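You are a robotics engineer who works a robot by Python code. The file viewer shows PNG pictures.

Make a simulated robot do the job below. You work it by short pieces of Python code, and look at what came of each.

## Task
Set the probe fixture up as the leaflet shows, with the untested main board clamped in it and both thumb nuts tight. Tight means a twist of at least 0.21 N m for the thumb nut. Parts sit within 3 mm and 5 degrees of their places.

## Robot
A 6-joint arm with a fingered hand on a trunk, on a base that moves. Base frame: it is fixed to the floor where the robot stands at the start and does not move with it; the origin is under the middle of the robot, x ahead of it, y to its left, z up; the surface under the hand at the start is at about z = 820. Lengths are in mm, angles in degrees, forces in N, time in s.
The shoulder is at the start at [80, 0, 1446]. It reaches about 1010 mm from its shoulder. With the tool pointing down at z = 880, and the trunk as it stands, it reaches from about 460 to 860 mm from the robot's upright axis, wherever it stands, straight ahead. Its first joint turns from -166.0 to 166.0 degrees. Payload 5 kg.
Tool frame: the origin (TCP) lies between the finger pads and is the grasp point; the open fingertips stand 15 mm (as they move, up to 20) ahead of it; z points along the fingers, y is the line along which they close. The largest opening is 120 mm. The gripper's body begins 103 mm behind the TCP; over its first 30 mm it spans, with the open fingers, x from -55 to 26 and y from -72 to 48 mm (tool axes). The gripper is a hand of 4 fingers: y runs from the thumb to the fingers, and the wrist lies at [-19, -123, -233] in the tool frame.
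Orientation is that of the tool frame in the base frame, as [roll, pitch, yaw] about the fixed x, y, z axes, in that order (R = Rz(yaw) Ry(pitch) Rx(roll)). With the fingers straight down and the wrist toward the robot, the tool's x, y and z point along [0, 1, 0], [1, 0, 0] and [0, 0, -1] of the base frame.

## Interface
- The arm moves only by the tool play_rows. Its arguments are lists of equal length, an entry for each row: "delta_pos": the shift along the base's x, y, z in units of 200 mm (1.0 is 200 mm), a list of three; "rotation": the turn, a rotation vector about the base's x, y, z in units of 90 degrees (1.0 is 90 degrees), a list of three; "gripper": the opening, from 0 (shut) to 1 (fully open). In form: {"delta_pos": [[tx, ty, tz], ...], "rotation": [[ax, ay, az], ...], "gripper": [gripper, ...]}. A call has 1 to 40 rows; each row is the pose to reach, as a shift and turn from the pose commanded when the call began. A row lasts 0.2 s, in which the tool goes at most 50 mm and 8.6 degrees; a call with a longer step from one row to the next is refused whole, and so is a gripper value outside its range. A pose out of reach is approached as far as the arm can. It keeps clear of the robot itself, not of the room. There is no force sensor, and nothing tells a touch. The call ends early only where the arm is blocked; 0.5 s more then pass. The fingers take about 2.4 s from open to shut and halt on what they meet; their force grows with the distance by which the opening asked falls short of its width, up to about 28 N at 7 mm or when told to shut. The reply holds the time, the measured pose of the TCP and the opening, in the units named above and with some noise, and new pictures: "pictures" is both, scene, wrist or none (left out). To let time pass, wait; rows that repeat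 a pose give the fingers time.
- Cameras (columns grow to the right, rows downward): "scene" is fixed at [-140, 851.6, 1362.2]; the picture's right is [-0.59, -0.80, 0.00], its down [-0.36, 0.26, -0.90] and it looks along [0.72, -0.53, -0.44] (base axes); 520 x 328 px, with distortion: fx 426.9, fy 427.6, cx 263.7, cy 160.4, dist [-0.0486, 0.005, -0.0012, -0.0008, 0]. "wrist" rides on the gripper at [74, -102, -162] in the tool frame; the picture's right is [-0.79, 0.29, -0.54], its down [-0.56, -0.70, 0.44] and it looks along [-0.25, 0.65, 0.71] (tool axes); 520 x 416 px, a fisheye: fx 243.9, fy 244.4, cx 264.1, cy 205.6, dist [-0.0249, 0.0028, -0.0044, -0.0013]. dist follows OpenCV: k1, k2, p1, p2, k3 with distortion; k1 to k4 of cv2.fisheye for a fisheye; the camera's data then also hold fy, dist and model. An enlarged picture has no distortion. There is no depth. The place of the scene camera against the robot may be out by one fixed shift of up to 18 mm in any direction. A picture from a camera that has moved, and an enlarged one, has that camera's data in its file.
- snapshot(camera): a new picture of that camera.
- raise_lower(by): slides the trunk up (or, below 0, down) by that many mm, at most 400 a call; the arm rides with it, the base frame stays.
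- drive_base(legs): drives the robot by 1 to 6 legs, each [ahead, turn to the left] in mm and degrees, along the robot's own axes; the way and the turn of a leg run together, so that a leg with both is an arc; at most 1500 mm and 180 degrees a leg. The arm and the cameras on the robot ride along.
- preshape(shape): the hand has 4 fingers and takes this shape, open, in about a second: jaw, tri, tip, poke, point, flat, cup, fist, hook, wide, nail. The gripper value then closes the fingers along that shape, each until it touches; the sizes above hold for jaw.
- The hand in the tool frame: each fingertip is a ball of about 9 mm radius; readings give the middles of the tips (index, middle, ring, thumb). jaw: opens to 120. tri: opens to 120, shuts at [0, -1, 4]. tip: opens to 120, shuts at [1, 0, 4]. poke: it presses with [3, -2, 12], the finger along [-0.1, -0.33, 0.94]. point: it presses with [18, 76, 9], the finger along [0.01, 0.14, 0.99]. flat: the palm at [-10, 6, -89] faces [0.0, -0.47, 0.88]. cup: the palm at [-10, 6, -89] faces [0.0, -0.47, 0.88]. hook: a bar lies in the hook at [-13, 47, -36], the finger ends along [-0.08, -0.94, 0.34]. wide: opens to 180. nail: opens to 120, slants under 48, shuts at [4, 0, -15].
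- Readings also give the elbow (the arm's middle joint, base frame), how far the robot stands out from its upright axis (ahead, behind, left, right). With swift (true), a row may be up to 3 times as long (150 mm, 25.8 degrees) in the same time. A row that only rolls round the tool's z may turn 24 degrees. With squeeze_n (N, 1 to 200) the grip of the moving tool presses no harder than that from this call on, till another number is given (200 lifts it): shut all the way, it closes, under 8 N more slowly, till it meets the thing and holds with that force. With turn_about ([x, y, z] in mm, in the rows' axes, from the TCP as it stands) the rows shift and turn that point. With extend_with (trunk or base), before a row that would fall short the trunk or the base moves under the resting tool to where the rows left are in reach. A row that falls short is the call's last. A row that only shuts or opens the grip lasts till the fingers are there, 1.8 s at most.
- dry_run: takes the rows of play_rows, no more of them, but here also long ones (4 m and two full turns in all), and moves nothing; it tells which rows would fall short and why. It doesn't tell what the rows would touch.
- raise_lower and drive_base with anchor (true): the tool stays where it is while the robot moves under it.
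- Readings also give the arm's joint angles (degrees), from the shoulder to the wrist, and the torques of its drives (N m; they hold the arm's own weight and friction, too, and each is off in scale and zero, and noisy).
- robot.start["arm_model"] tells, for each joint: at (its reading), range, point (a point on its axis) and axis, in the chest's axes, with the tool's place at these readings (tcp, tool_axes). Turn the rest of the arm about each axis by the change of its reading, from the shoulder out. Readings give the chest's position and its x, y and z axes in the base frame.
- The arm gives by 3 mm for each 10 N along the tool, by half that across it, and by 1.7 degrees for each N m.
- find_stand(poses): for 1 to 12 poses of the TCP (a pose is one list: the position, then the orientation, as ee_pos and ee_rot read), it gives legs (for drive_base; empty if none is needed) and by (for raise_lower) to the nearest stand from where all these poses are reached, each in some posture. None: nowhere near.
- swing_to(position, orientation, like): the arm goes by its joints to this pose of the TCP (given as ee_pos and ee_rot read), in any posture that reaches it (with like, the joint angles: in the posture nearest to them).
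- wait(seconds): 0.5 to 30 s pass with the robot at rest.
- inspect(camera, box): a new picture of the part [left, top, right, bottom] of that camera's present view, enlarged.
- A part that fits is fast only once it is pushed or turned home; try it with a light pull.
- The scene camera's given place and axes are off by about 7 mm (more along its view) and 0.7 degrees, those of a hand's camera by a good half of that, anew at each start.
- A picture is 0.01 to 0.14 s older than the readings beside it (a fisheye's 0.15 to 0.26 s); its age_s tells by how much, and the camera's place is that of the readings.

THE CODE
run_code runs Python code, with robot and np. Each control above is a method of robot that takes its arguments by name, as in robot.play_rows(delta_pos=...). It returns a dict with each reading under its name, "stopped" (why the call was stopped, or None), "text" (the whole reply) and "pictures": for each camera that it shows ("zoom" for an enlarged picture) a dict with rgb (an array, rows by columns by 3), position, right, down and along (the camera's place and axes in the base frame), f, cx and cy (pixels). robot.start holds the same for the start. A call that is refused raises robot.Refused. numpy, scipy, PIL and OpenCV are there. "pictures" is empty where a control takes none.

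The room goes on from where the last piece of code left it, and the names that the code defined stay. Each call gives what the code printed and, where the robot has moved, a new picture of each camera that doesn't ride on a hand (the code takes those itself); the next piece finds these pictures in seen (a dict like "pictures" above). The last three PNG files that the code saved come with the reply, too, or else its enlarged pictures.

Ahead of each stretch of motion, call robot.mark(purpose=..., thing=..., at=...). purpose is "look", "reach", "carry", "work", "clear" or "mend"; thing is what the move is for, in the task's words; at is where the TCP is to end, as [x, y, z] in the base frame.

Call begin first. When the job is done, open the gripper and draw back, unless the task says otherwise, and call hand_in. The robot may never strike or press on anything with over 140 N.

Request:
begin()

```text
The code runs in /workdir/runs/start0.
time_s: 0.0
ee_pos: [436.3, 567.4, 1187.8]
ee_rot: [-179.9, 0.0, 90.0]
gripper_width: 119.6
shape: jaw
fingertips: [[7.8, 68.4, 3.8], [-13.5, 69.4, 5.0], [-36.3, 69.2, -0.1], [-0.6, -69.1, 2.1]]
joint angles: [-66.9, 48.3, 0.0, 87.4, -37.3, -114.0, 44.7]
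joint torques: [-1.95, 30.48, 0.9, 8.92, -0.81, 0.88, 0.16]
elbow: [211.3, 303.7, 1200.9]
trunk travel left (down, up): [-725.0, 115.0]
robot x, y, heading: [1.9, 3.1, -0.1]
stands out: [528.0, 296.0, 658.0, 338.0]
chest position: [0.9, 0.3, 1445.9]
chest axes: [[1.0, 0.0, -0.0001], [0.0, 1.0, -0.0002], [0.0001, 0.0002, 1.0]]
at 0 s; pictures: scene
```

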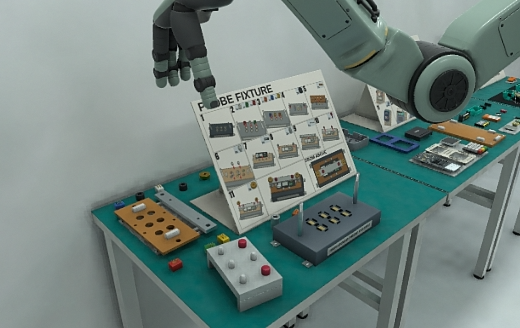

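```python
import json
print({k:v for k,v in robot.start.items() if k not in('pictures','text')})
print(robot.start['pictures'].keys())
from PIL import Image
def save(p,name): Image.fromarray(np.asarray(p['rgb']).astype(np.uint8)).save(name)
r=robot.inspect(camera='scene',box=[185,60,365,240]); print(r['text']); save(r['pictures']['zoom'],'a.png'); print({k:v for k,v in r['pictures']['zoom'].items() if k!='rgb'}, r['pictures']['zoom']['rgb'].shape)
r=robot.snapshot(camera='wrist'); save(r['pictures']['wrist'],'b.png'); print({k:v for k,v in r['pictures']['wrist'].items() if k!='rgb'})
r=robot.inspect(camera='scene',box=[90,160,300,320]); save(r['pictures']['zoom'],'c.png')
```

```text
{'stopped': None, 'time_s': 0.0, 'ee_pos': [436.3, 567.4, 1187.8], 'ee_rot': [-179.9, 0.0, 90.0], 'gripper_width': 119.6, 'shape': 'jaw', 'fingertips': [[7.8, 68.4, 3.8], [-13.5, 69.4, 5.0], [-36.3, 69.2, -0.1], [-0.6, -69.1, 2.1]], 'joint angles': [-66.9, 48.3, 0.0, 87.4, -37.3, -114.0, 44.7], 'joint torques': [-1.95, 30.48, 0.9, 8.92, -0.81, 0.88, 0.16], 'elbow': [211.3, 303.7, 1200.9], 'trunk travel left (down, up)': [-725.0, 115.0], 'robot x, y, heading': [1.9, 3.1, -0.1], 'stands out': [528.0, 296.0, 658.0, 338.0], 'chest position': [0.9, 0.3, 1445.9], 'chest axes': [[1.0, 0.0, -0.0001], [0.0, 1.0, -0.0002], [0.0001, 0.0002, 1.0]], 'arm_model': {'at': [-66.94, 48.3, 0.0, 87.44, -37.31, -114.04, 44.69], 'range': [[-164.0, 164.0], [-66.0, 124.0], [0.0, 0.0], [2.0, 147.0], [-164.0, 164.0], [-115.0, 115.0], [-172.0, 172.0]], 'point': [[79.9, -0.3, 105.1], [79.9, -0.3, 0.1], [115.6, 83.6, -81.2], [209.1, 303.1, -241.8], [249.7, 398.4, -190.9], [312.8, 546.8, -25.4], [355.0, 546.8, -81.3]], 'axis': [[0.0001, 0.0002, -1.0], [0.9201, -0.3917, 0.0], [0.0, 0.0, 0.0], [0.9201, -0.3917, 0.0], [0.2734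, 0.642, 0.7163], [0.5617, -0.7111, 0.4229], [0.6018, 0.0003, -0.7987]], 'slides': [False, False, False, False, False, False, False], 'tcp': [435.8, 566.3, -258.4], 'tool_axes': [[-0.0001, 1.0, 0.0003], [1.0, 0.0001, -0.0001], [-0.0001, 0.0003, -1.0]]}}
dict_keys(['scene', 'wrist'])
1.81 times; it has an f, cx and cy of its own
{'position': array([-140. ,  851.6, 1362.2]), 'right': array([-0.5945, -0.8041,  0.    ]), 'down': array([-0.3564,  0.2635, -0.8964]), 'along': array([ 0.7208, -0.5329, -0.4432]), 'f': 774.0, 'cx': 239.1, 'cy': 182.4, 'age_s': 0.052} (327, 520, 3)
{'position': array([ 335.8,  640.2, 1348.7]), 'right': array([ 0.2874, -0.7894,  0.5424]), 'down': array([-0.7007, -0.5594, -0.4428]), 'along': array([ 0.653 , -0.2528, -0.7139]), 'f': 243.9, 'cx': 264.1, 'cy': 205.6, 'fy': 244.4, 'dist': array([-0.0249,  0.0028, -0.0044, -0.0013]), 'model': 'fisheye', 'age_s': 0.197}
at 0 s; pictures: a.png, b.png, c.png
```

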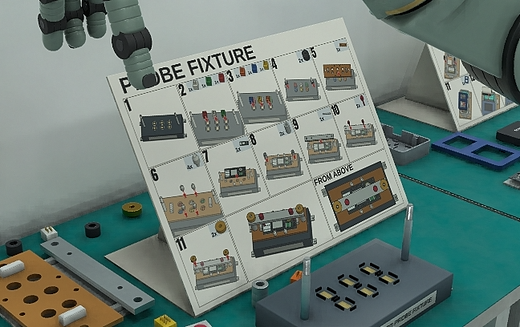

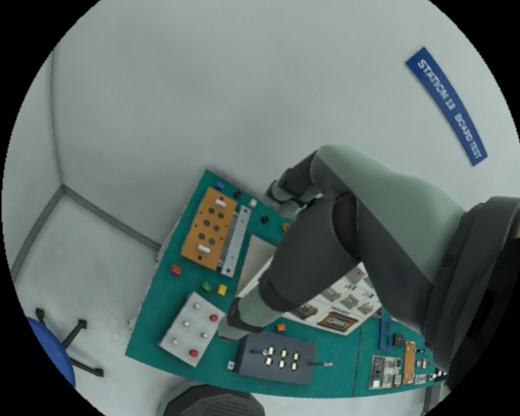

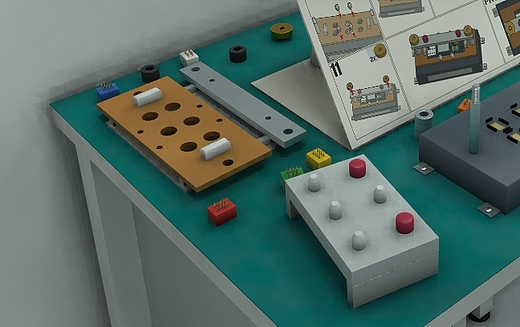

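```python
def zoom(box,name,cam='scene',up=2):
    r=robot.inspect(camera=cam,box=box); p=r['pictures']['zoom']
    im=Image.fromarray(np.asarray(p['rgb']).astype(np.uint8))
    if up!=1: im=im.resize((int(im.width*up),int(im.height*up)),Image.LANCZOS)
    im.save(name); return p
zoom([200,92,286,146],'a.png');zoom([260,78,346,132],'b.png');zoom([205,138,291,192],'c.png')
```

```text
at 0 s; pictures: a.png, b.png, c.png
```

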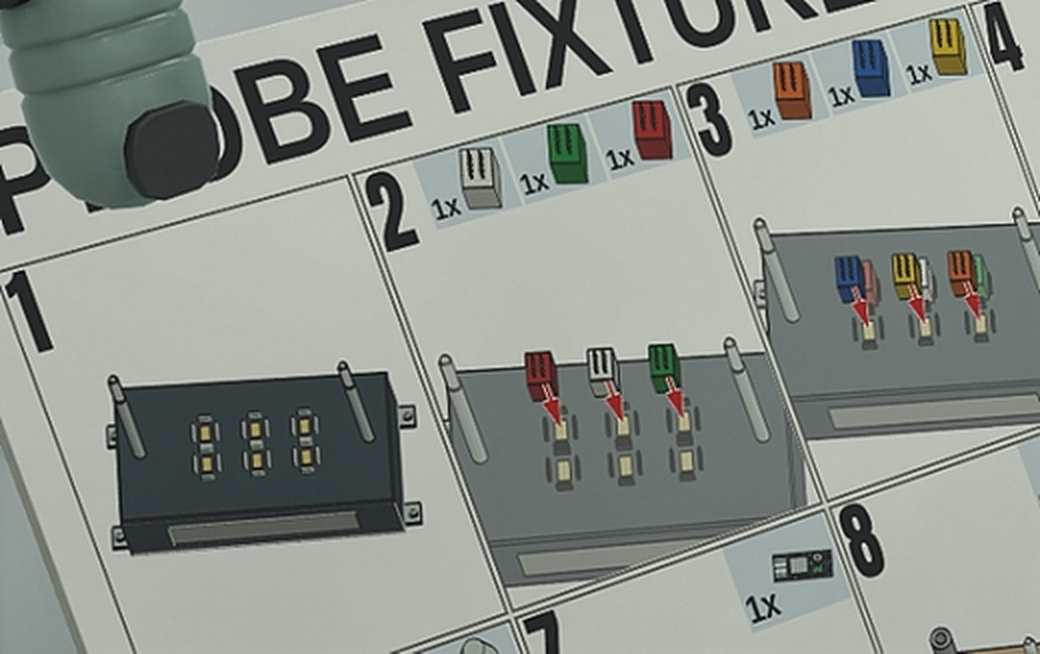

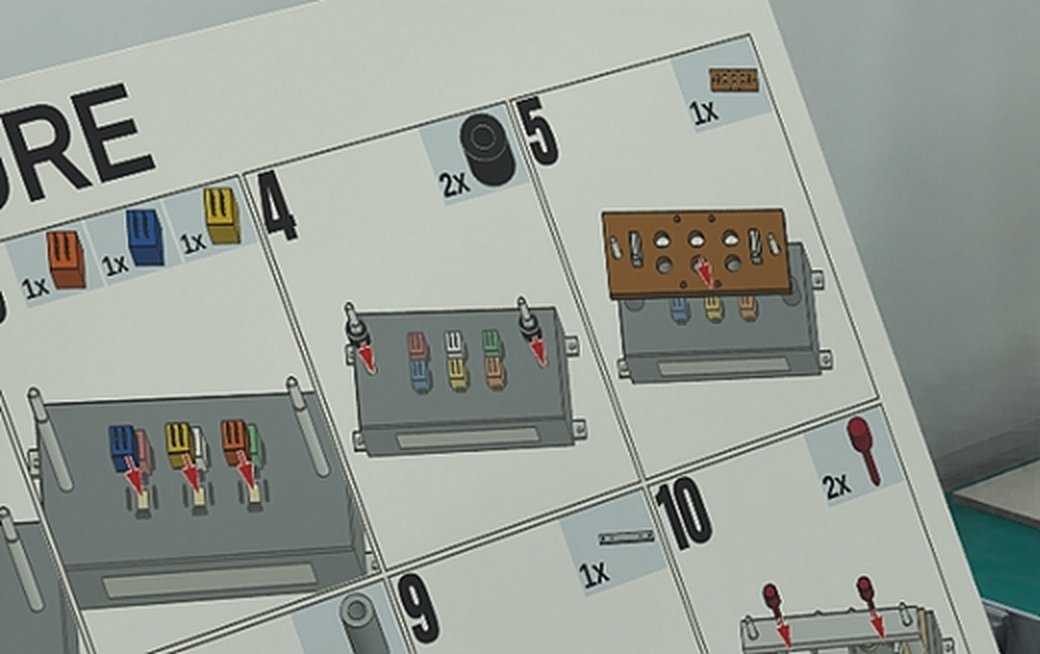

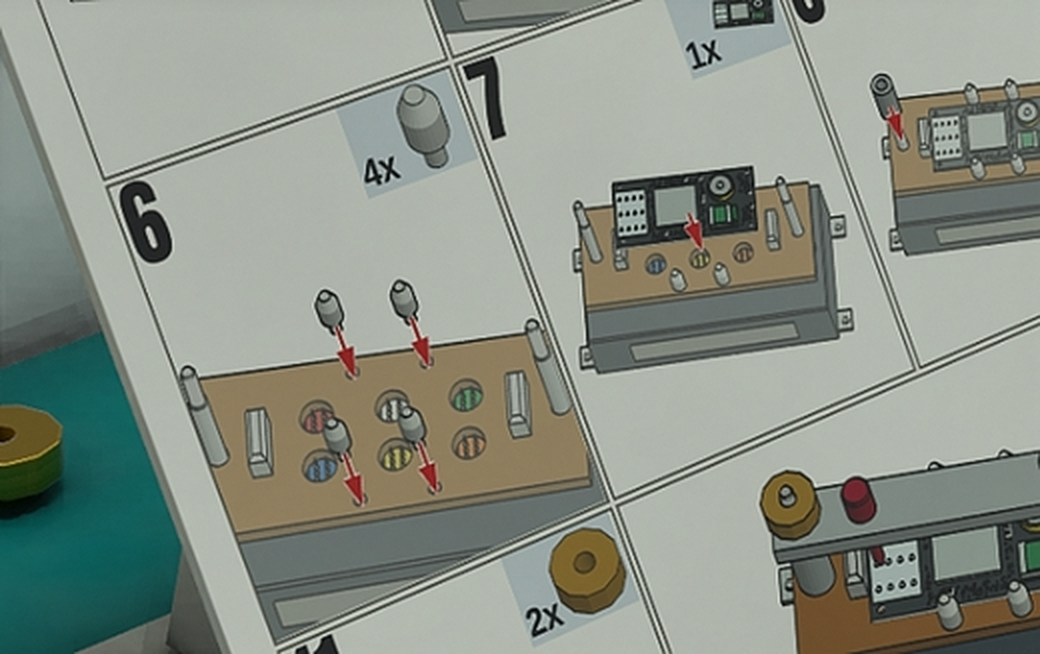

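```python
zoom([268,112,354,166],'a.png');zoom([222,180,308,234],'b.png');zoom([275,145,361,199],'c.png')
```

```text
at 0 s; pictures: a.png, b.png, c.png
```

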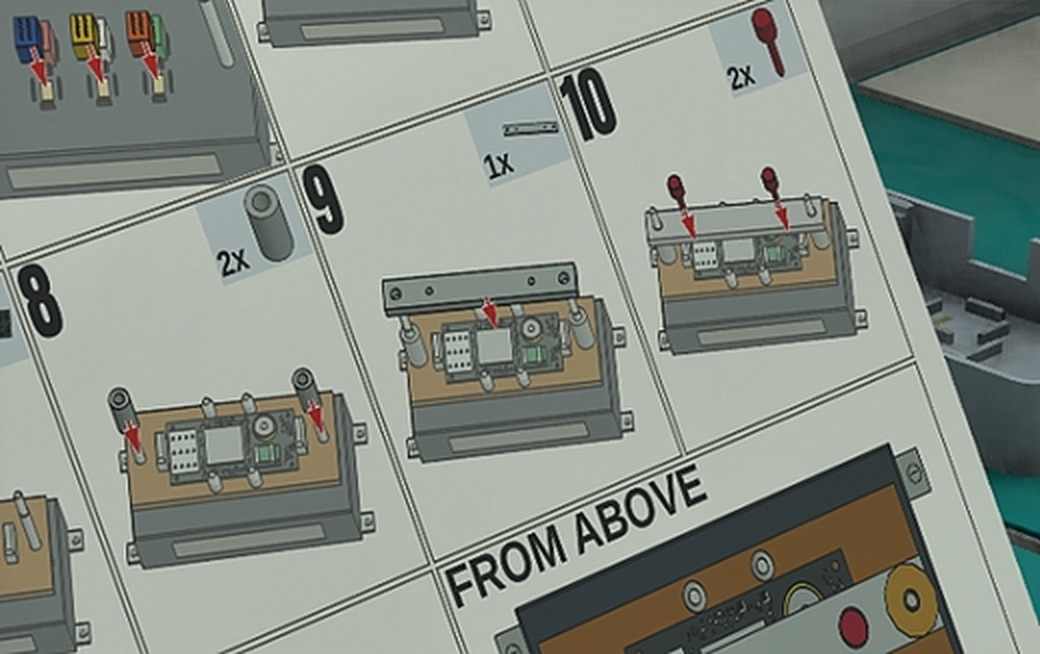

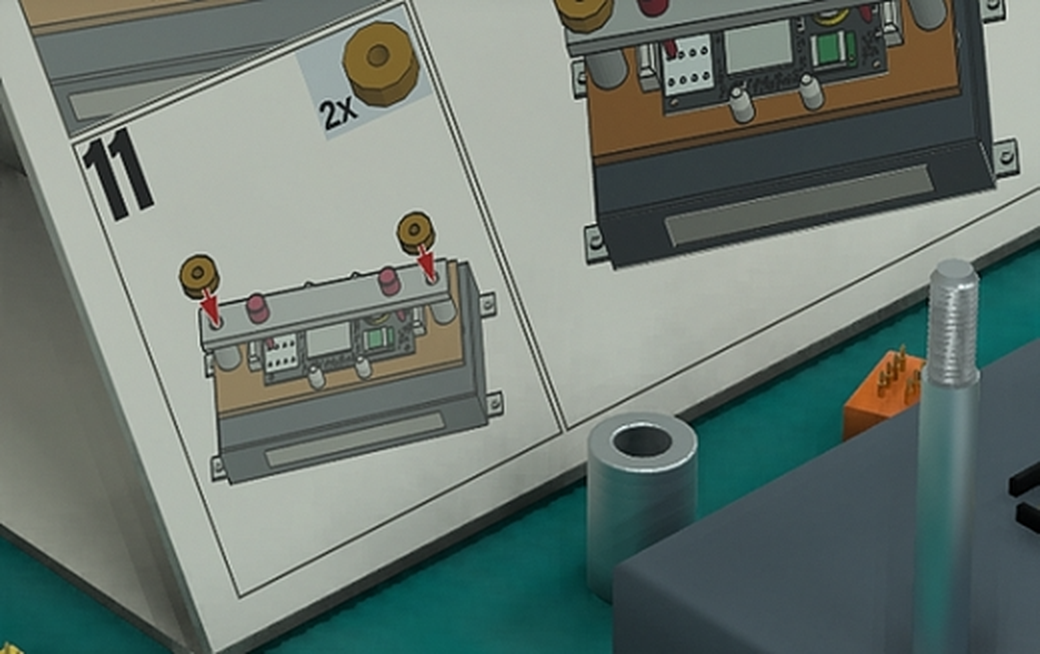

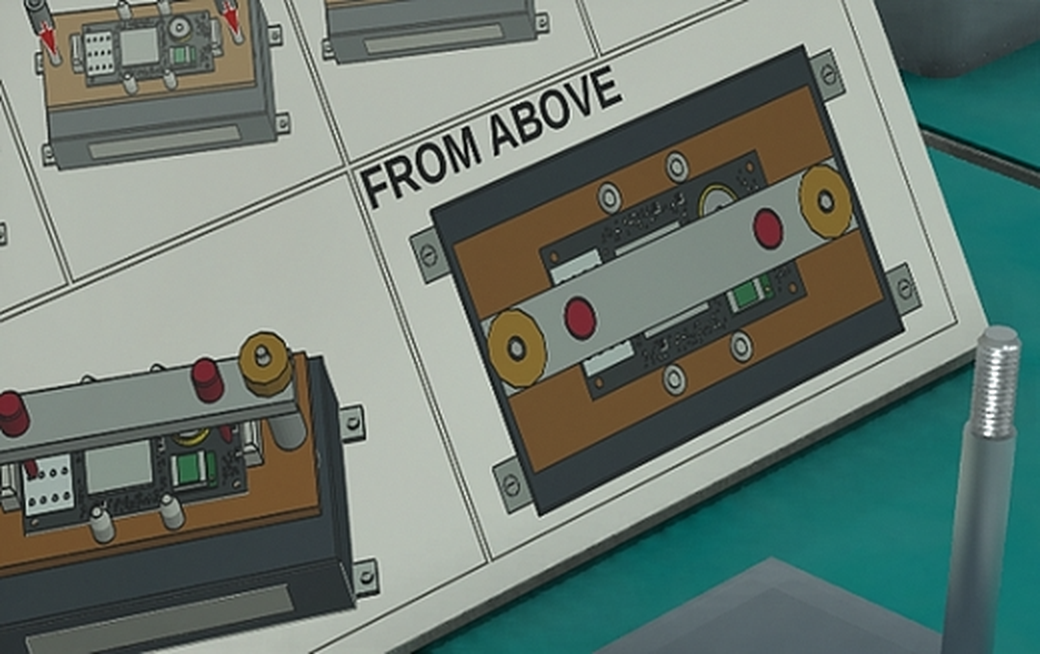

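```python
zoom([100,165,220,241],'a.png');zoom([160,215,300,315],'b.png');zoom([260,165,400,275],'c.png')
```

```text
at 0 s; pictures: a.png, b.png, c.png
```

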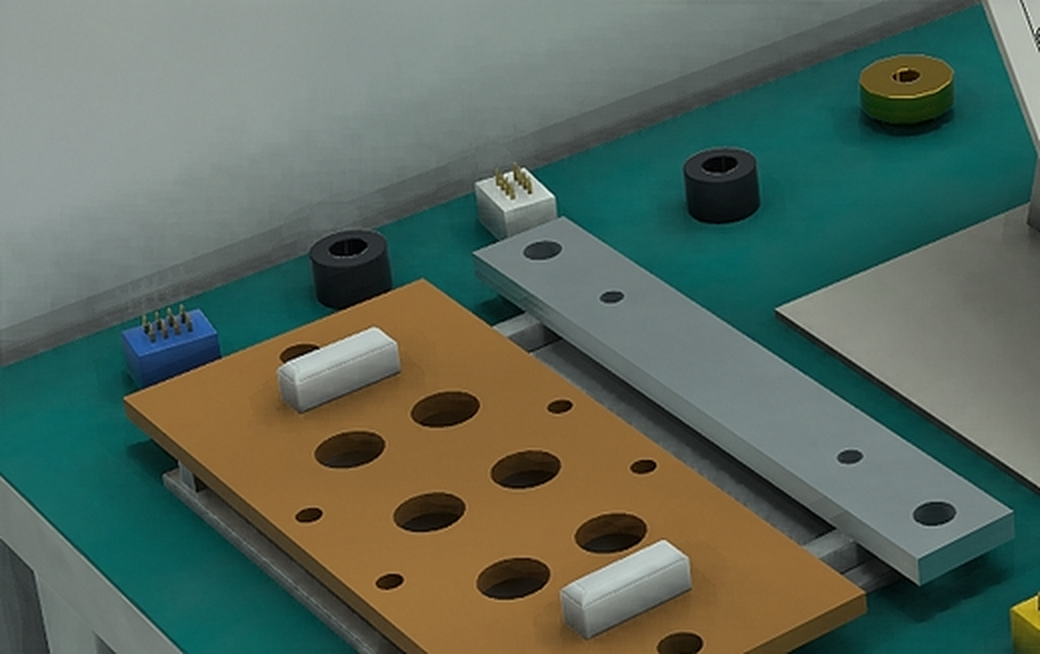

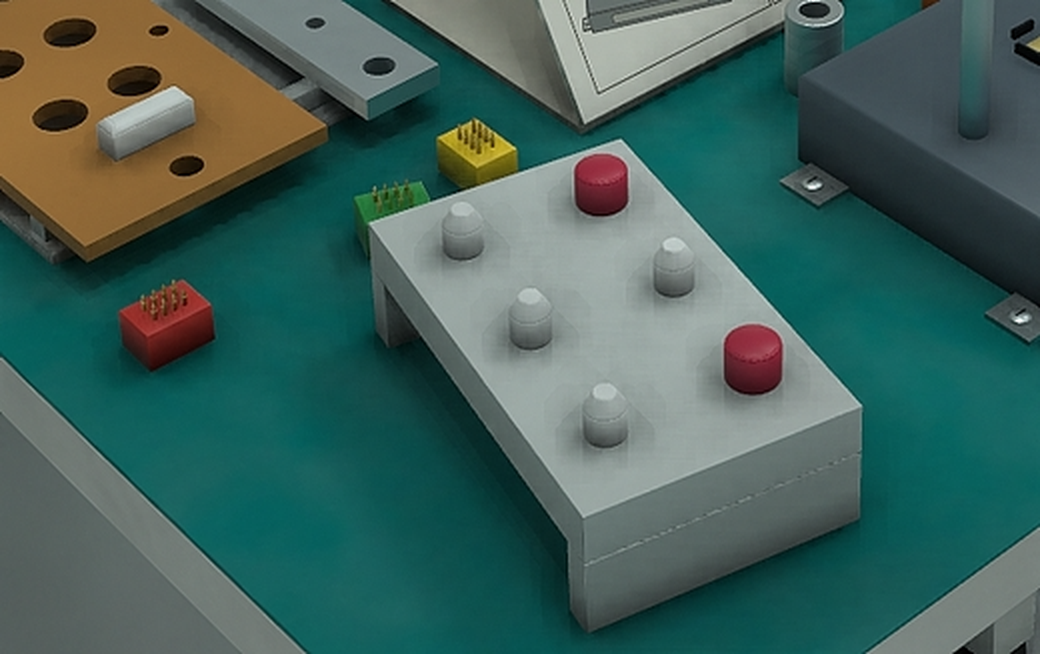

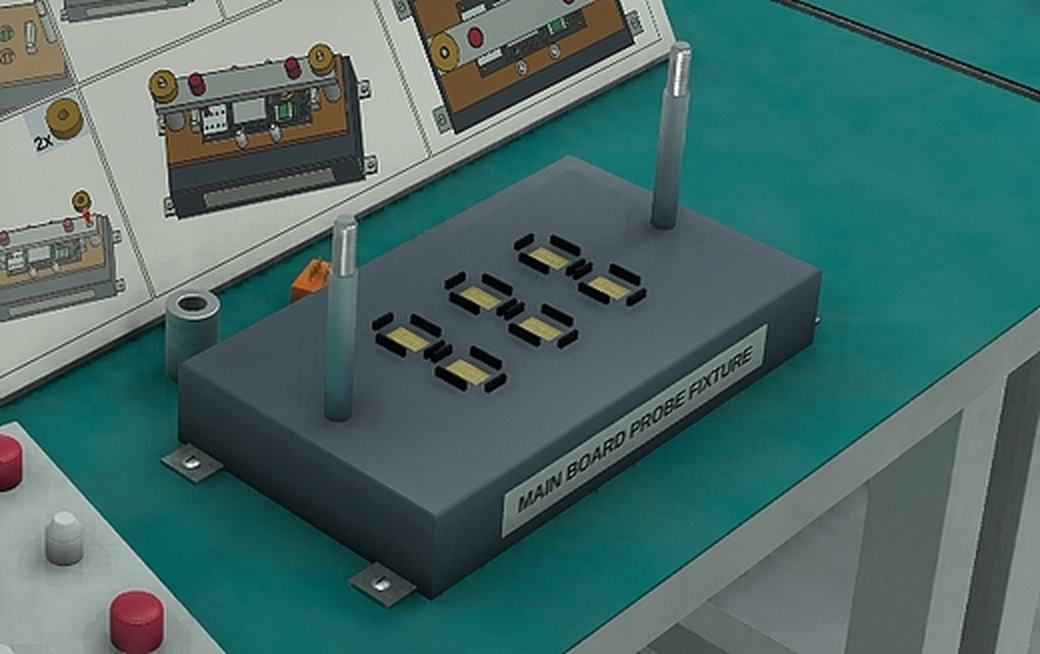

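```python
zoom([340,90,520,204],'a.png');zoom([400,125,500,188],'b.png');zoom([430,80,520,140],'c.png')
```

```text
at 0 s; pictures: a.png, b.png, c.png
```

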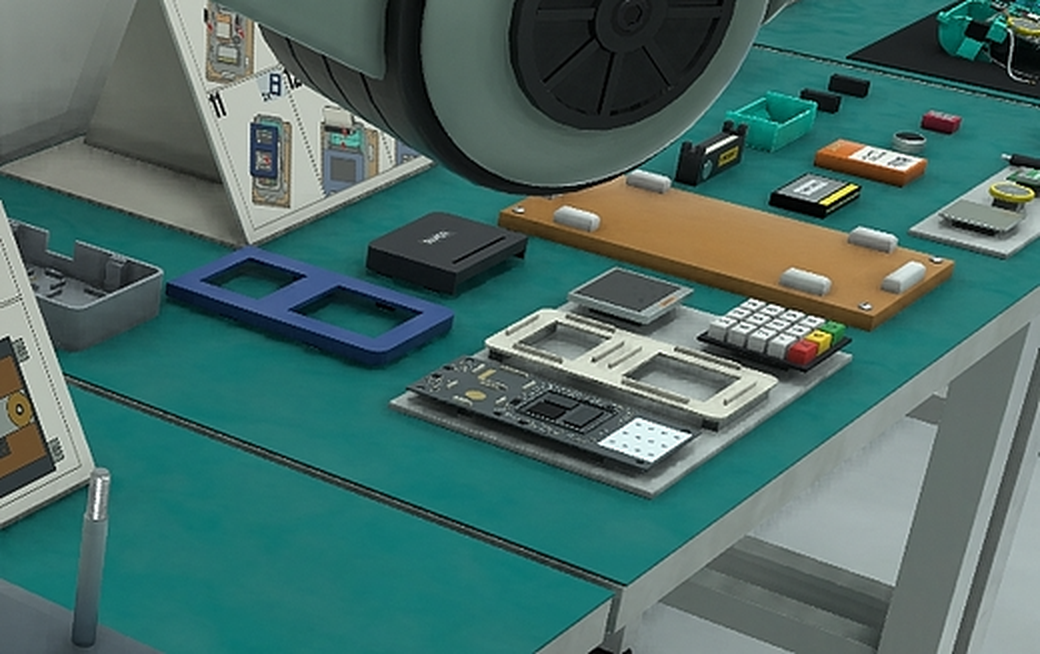

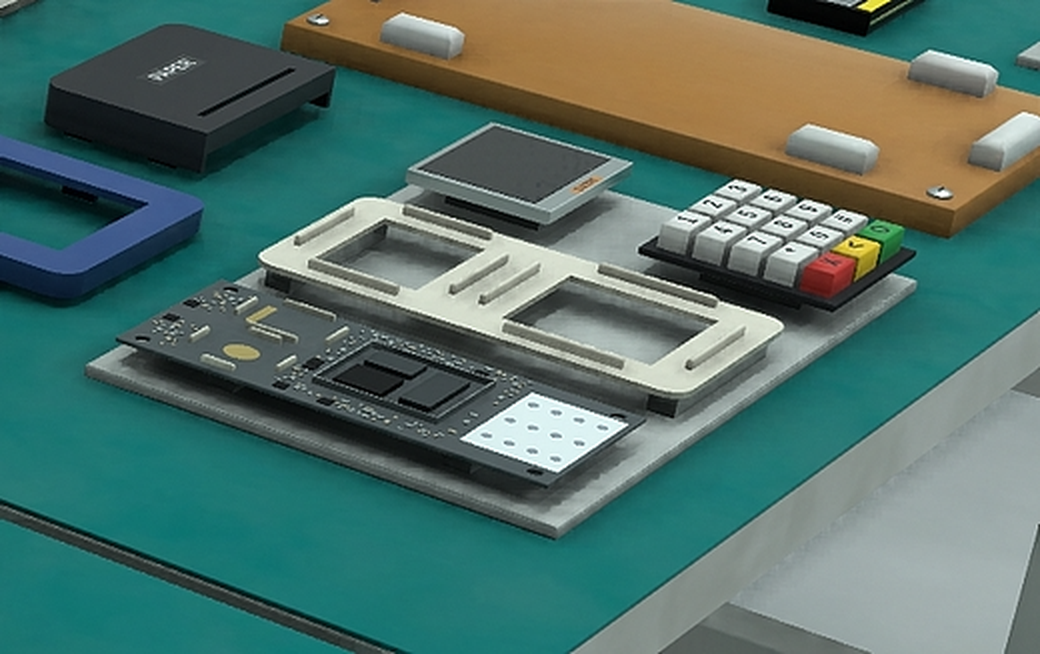

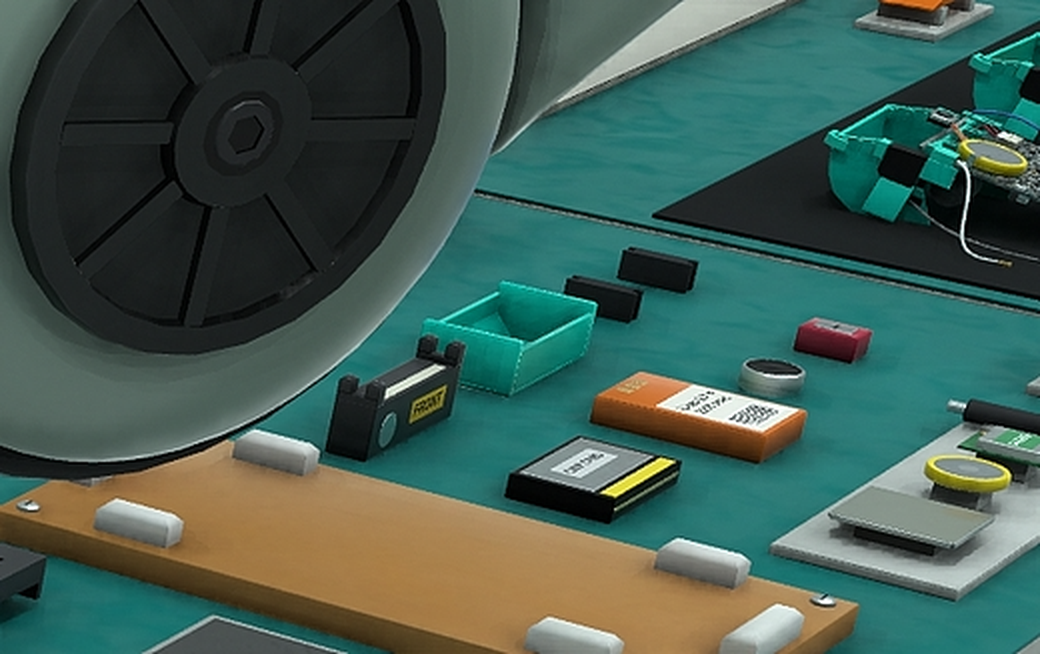

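```python
zoom([120,160,330,400],'a.png','wrist');zoom([230,250,440,410],'b.png','wrist');zoom([230,170,330,270],'c.png','wrist')
```

```text
at 0 s; pictures: a.png, b.png, c.png
```

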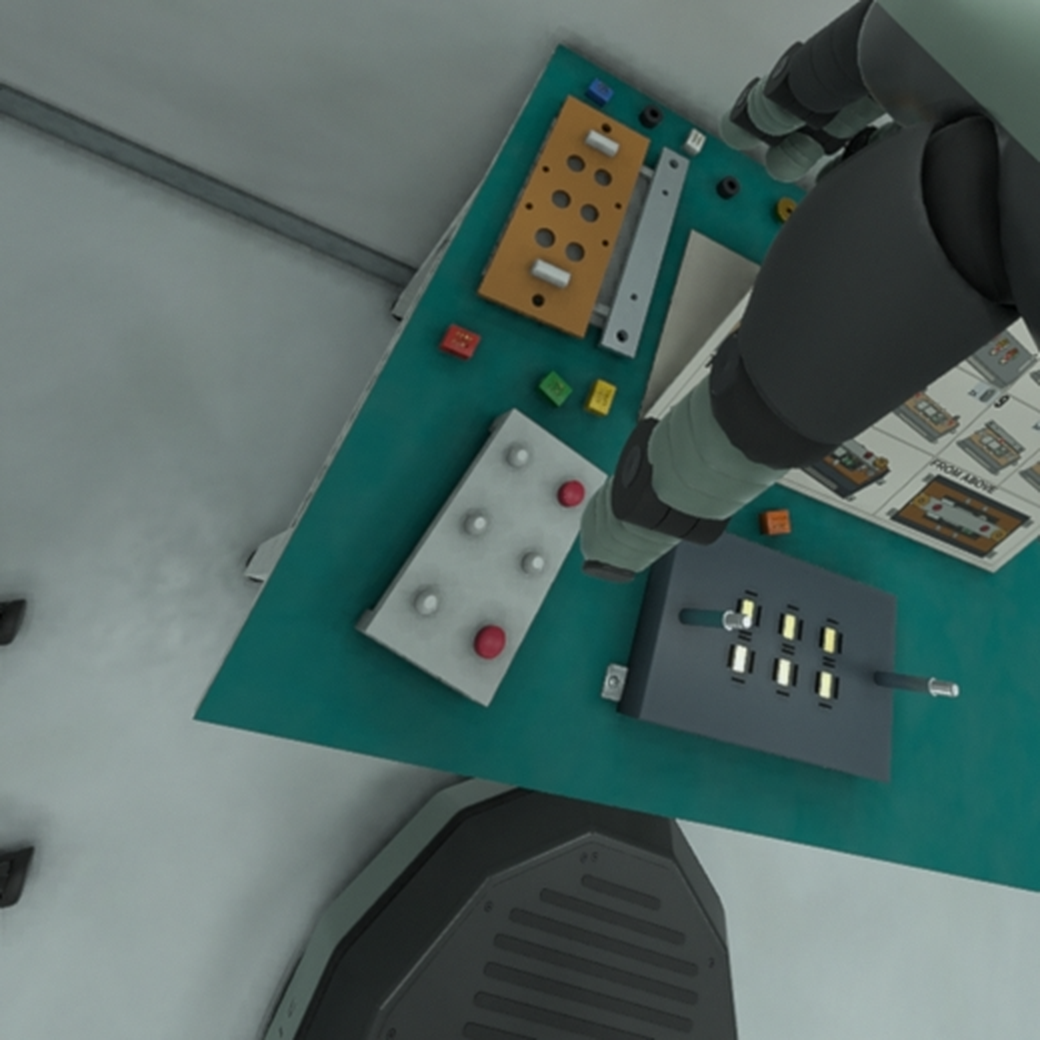

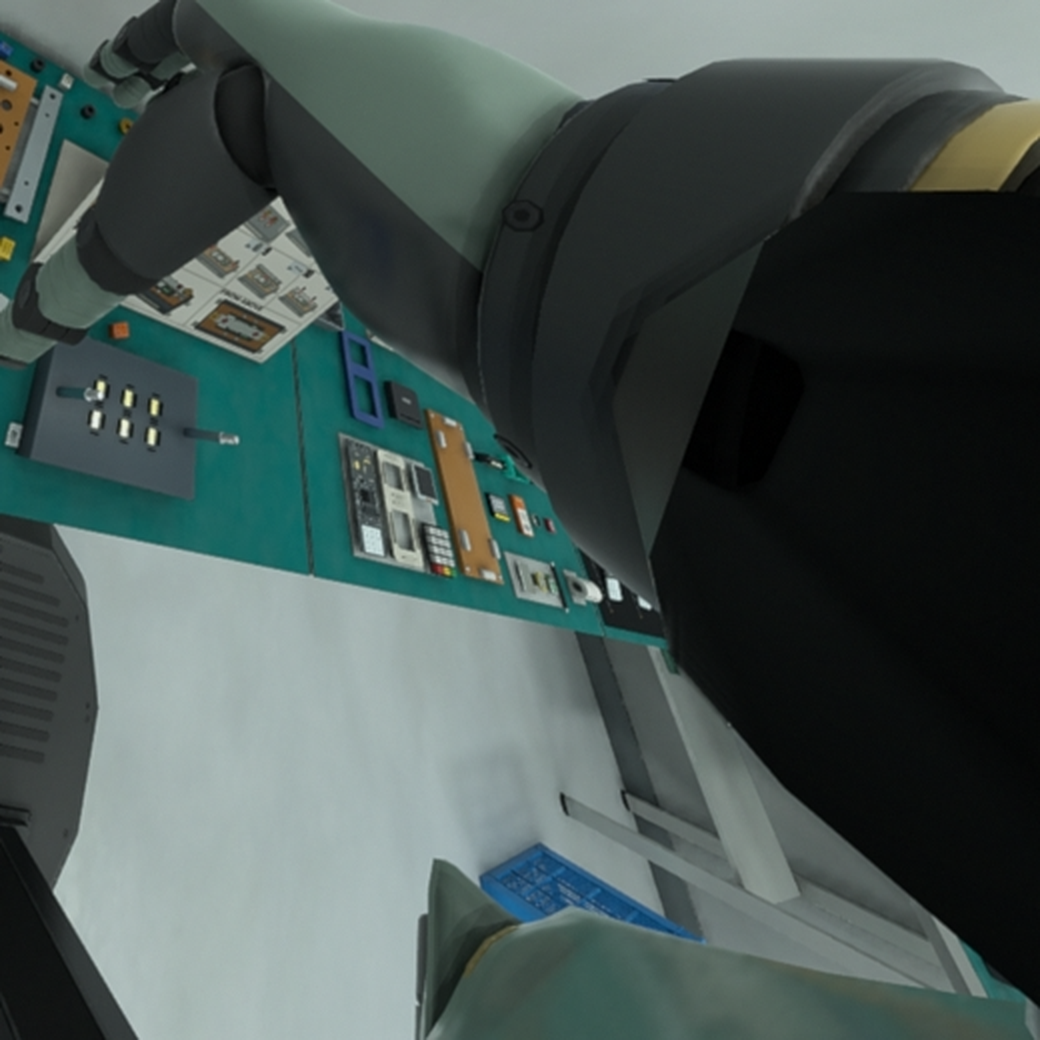

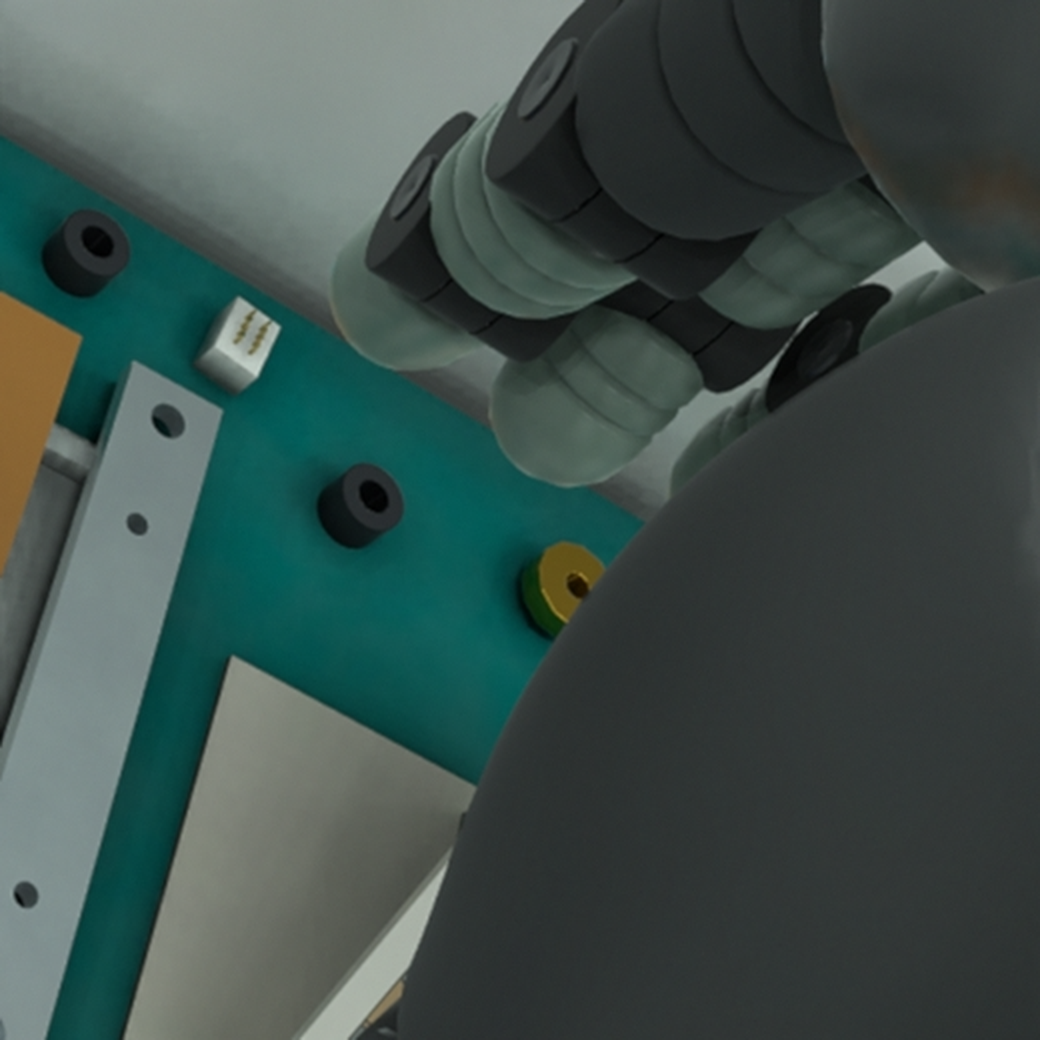

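```python
import cv2
from scipy.spatial.transform import Rotation as Rot
np.set_printoptions(precision=2,suppress=True,linewidth=150)
def axes(p): return np.array([p['right'],p['down'],p['along']]).T
def ray(p,u,v,up=1):
    if up!=1: u=(u+0.5)/up-0.5; v=(v+0.5)/up-0.5
    fy=p.get('fy',p['f']); K=np.array([[p['f'],0,p['cx']],[0,fy,p['cy']],[0,0,1.]])
    pt=np.array([[[u,v]]],float)
    if p.get('model')=='fisheye':
        x=(u-p['cx'])/p['f']; y=(v-p['cy'])/fy; rd=np.hypot(x,y); k=p['dist']; th=rd
        for i in range(20): th=rd/(1+k[0]*th**2+k[1]*th**4+k[2]*th**6+k[3]*th**8)
        d=np.array([x/rd*np.sin(th),y/rd*np.sin(th),np.cos(th)])
    elif p.get('dist') is not None:
        x,y=cv2.undistortPoints(pt,K,np.array(p['dist'],float))[0,0]; d=np.array([x,y,1])
    else: d=np.array([(u-p['cx'])/p['f'],(v-p['cy'])/fy,1])
    d=axes(p)@d; return np.array(p['position'],float),d/np.linalg.norm(d)
def onz(p,u,v,z,up=1):
    o,d=ray(p,u,v,up); return o+d*(z-o[2])/d[2]
def proj(p,P,up=1):
    P=np.atleast_2d(np.array(P,float)); c=(P-p['position'])@axes(p); fy=p.get('fy',p['f'])
    if p.get('model')=='fisheye':
        r=np.hypot(c[:,0],c[:,1]); th=np.arctan2(r,c[:,2]); k=p['dist']; td=th*(1+k[0]*th**2+k[1]*th**4+k[2]*th**6+k[3]*th**8)
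        x=c[:,0]/r*td; y=c[:,1]/r*td
    else:
        x=c[:,0]/c[:,2]; y=c[:,1]/c[:,2]
        if p.get('dist') is not None:
            k1,k2,p1,p2,k3=p['dist']; r2=x*x+y*y; f=1+k1*r2+k2*r2**2+k3*r2**3
            x,y=x*f+2*p1*x*y+p2*(r2+2*x*x), y*f+p1*(r2+2*y*y)+2*p2*x*y
    uv=np.c_[p['f']*x+p['cx'],fy*y+p['cy']]
    return (uv+0.5)*up-0.5
def tri(rays):
    A=np.zeros((3,3));b=np.zeros(3)
    for o,d in rays:
        M=np.eye(3)-np.outer(d,d);A+=M;b+=M@o
    P=np.linalg.solve(A,b); return P,[float(np.linalg.norm(np.cross(P-o,d))) for o,d in rays]
S0=robot.snapshot(camera='scene')['pictures']['scene']; W0=robot.snapshot(camera='wrist')['pictures']['wrist']
print({k:v for k,v in S0.items() if k!='rgb'})
w1=zoom([120,160,330,400],'a.png','wrist'); print({k:v for k,v in w1.items() if k!='rgb'})
s1=zoom([100,165,220,241],'t.png');s2=zoom([160,215,300,315],'t.png');s3=zoom([260,165,400,275],'t.png')
pairs={'postL':((s3,344,218),(738,620)),'postR':((s3,681,45),(952,689)),'redpin1':((s2,601,168),(571,491)),'redpin2':((s2,753,340),(491,640)),
'plateC1':((s1,124,397),(568,95)),'plateC2':((s1,421,279),(650,141)),'plateC3':((s2,328,127),(583,335)),'plateC4':((s2,88,246),(479,290)),
'rackC1':((s2,370,222),(513,408)),'rackC2':((s2,583,514),(362,630)),'rackC3':((s2,861,407),(487,706)),'baseFL':((s3,437,514),(637,718)),'baseFR':((s3,821,270),(890,780)),'baseBR':((s3,571,155),(897,597))}
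for k,(a,b) in pairs.items(): print(k,*tri([ray(a[0],a[1],a[2],2),ray(w1,*b,2)]))
for k,uv in {'tblBL':(91,211),'tblFront':(421,214),'leafL':(240,235),'leafR':(358,173),'leafback':(190,201)}.items(): print(k,onz(S0,*uv,820))
for k,uv in {'BL':(559,43),'FL':(194,717),'F':(1039,890),'leafR':(993,572),'leafbackL':(692,231)}.items(): print(k,onz(w1,*uv,820,2))
```

```text
{'position': array([-140. ,  851.6, 1362.2]), 'right': array([-0.59, -0.8 ,  0.  ]), 'down': array([-0.36,  0.26, -0.9 ]), 'along': array([ 0.72, -0.53, -0.44]), 'f': 426.9, 'cx': 263.7, 'cy': 160.4, 'fy': 427.6, 'dist': array([-0.05,  0.01, -0.  , -0.  ,  0.  ]), 'model': 'radial', 'age_s': 0.052}
{'position': array([ 335.8,  640.2, 1348.7]), 'right': array([ 0.29, -0.79,  0.54]), 'down': array([-0.7 , -0.56, -0.44]), 'along': array([ 0.65, -0.25, -0.71]), 'f': 340.5, 'cx': 362.3, 'cy': 74.0, 'age_s': 0.197}
postL [412.68 349.1  900.18] [0.22801924318732433, 0.22801924318727343]
postR [434.03 153.78 898.45] [1.484672400941619, 1.4846724009416676]
redpin1 [450.84 467.94 832.77] [0.9171971941915876, 0.9171971941916147]
redpin2 [356.62 478.68 834.07] [0.9947197925591901, 0.9947197925592047]
plateC1 [784.27 623.37 788.28] [2.0821736326677907, 2.0821736326679967]
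plateC2 [797.62 526.76 786.49] [3.6919594031740828, 3.6919594031739438]
plateC3 [572.36 499.98 791.01] [1.7889753310245822, 1.78897533102437]
plateC4 [560.75 594.86 791.67] [1.3594497295048211, 1.3594497295049088]
rackC1 [485.73 530.89 819.11] [1.6515195340550801, 1.65151953405508]
rackC2 [337.83 550.1  823.11] [0.7702202506930438, 0.7702202506931609]
rackC3 [327.71 460.85 821.03] [1.8841107292419839, 1.8841107292419403]
baseFL [349.89 356.08 816.51] [0.9585890949388461, 0.9585890949389967]
baseFR [375.58 123.79 812.98] [2.138931711223479, 2.138931711223459]
baseBR [499.02 137.67 812.86] [2.7687425668502494, 2.768742566850227]
tblBL [766.97 680.65 820.  ]
tblFront [302.91  73.95 820.  ]
leafL [484.99 452.02 820.  ]
leafR [527.76  39.87 820.  ]
leafback [670.14 473.28 820.  ]
BL [805.93 658.15 820.  ]
FL [281.03 603.65 820.  ]
F [348.39 -44.84 820.  ]
leafR [560.88  19.28 820.  ]
leafbackL [704.83 452.27 820.  ]
at 0 s; pictures: a.png, t.png
```

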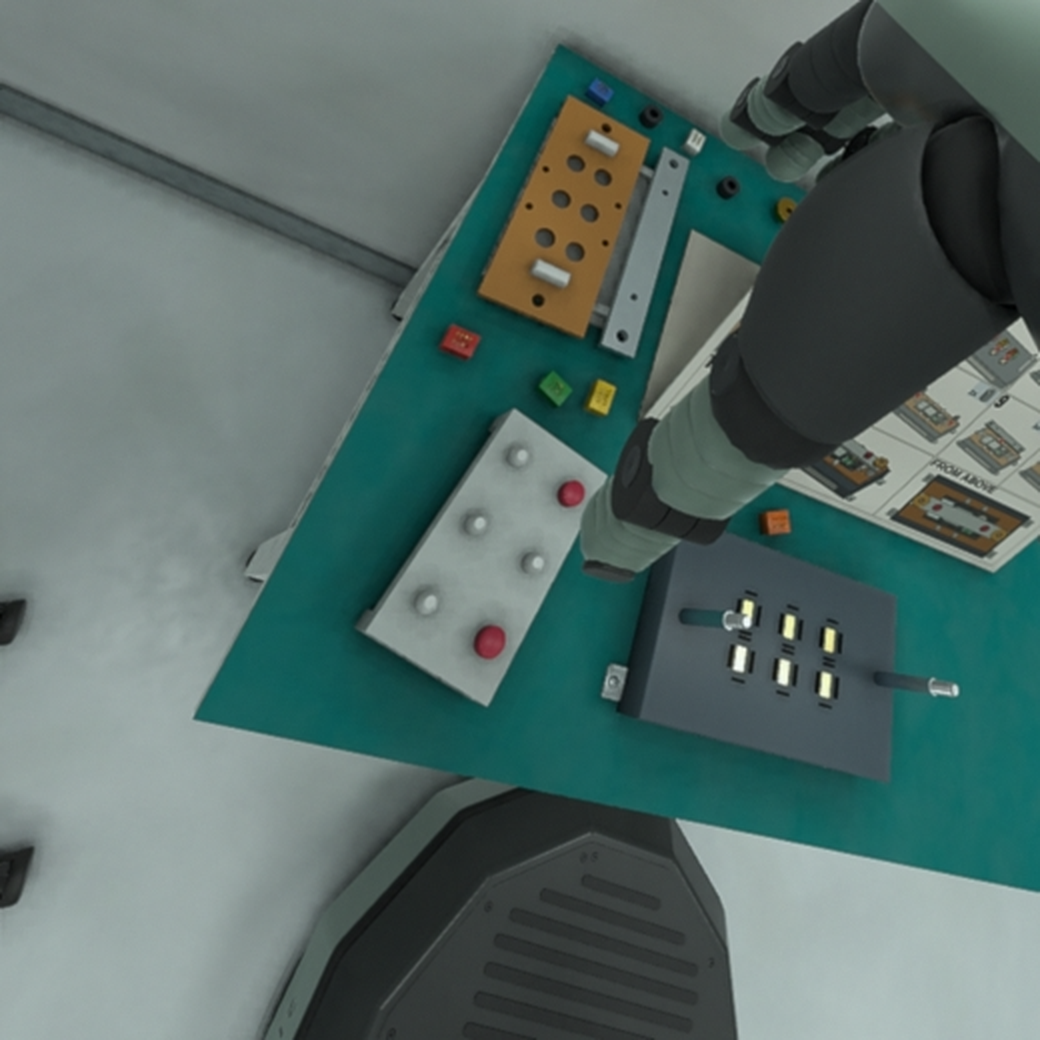

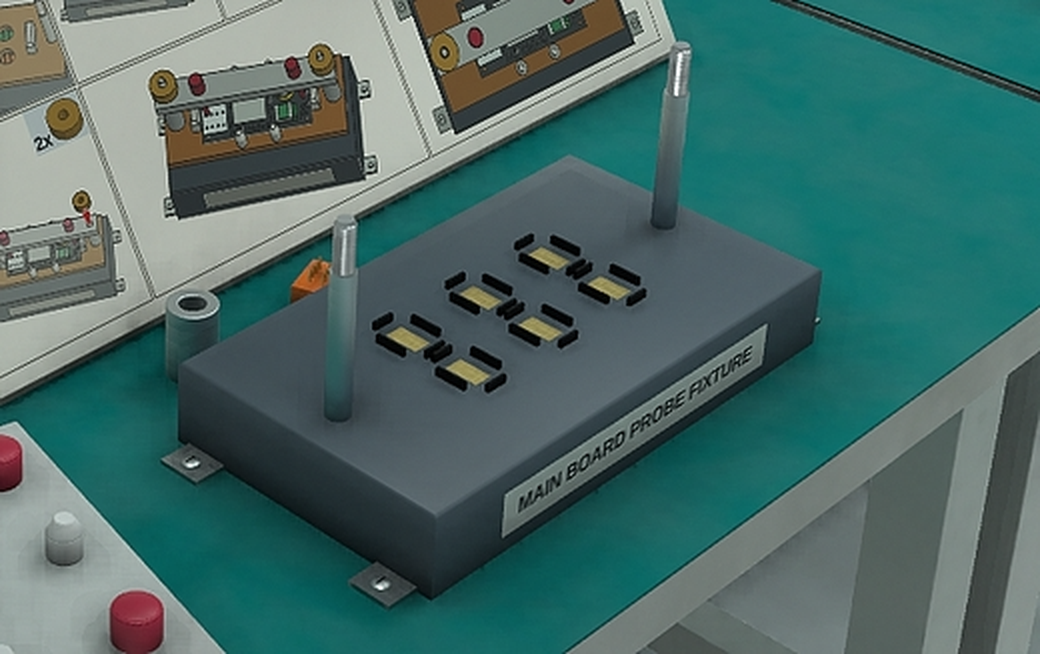

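```python
p=zoom([100,300,330,416],'a.png','wrist')
Image.fromarray(W0['rgb']).resize((1300,1040),Image.LANCZOS).save('b.png')
Image.fromarray(S0['rgb']).resize((1300,820),Image.LANCZOS).save('c.png')
for i in range(5):
    r=robot.snapshot(camera='wrist'); print(r.keys() if i==0 else '', r['pictures']['wrist']['position'], r.get('ee_pos'), r.get('ee_rot'))
print(r['text'])
print([m for m in dir(robot) if not m.startswith('_')])
```

```text
dict_keys(['stopped', 'text', 'taken', 'pictures']) [ 335.8  640.2 1348.7] None None
 [ 335.8  640.2 1348.7] None None
 [ 335.8  640.2 1348.7] None None
 [ 335.8  640.2 1348.7] None None
 [ 335.8  640.2 1348.7] None None
taken
['Refused', 'start']
at 0 s; pictures: a.png, b.png, c.png
```

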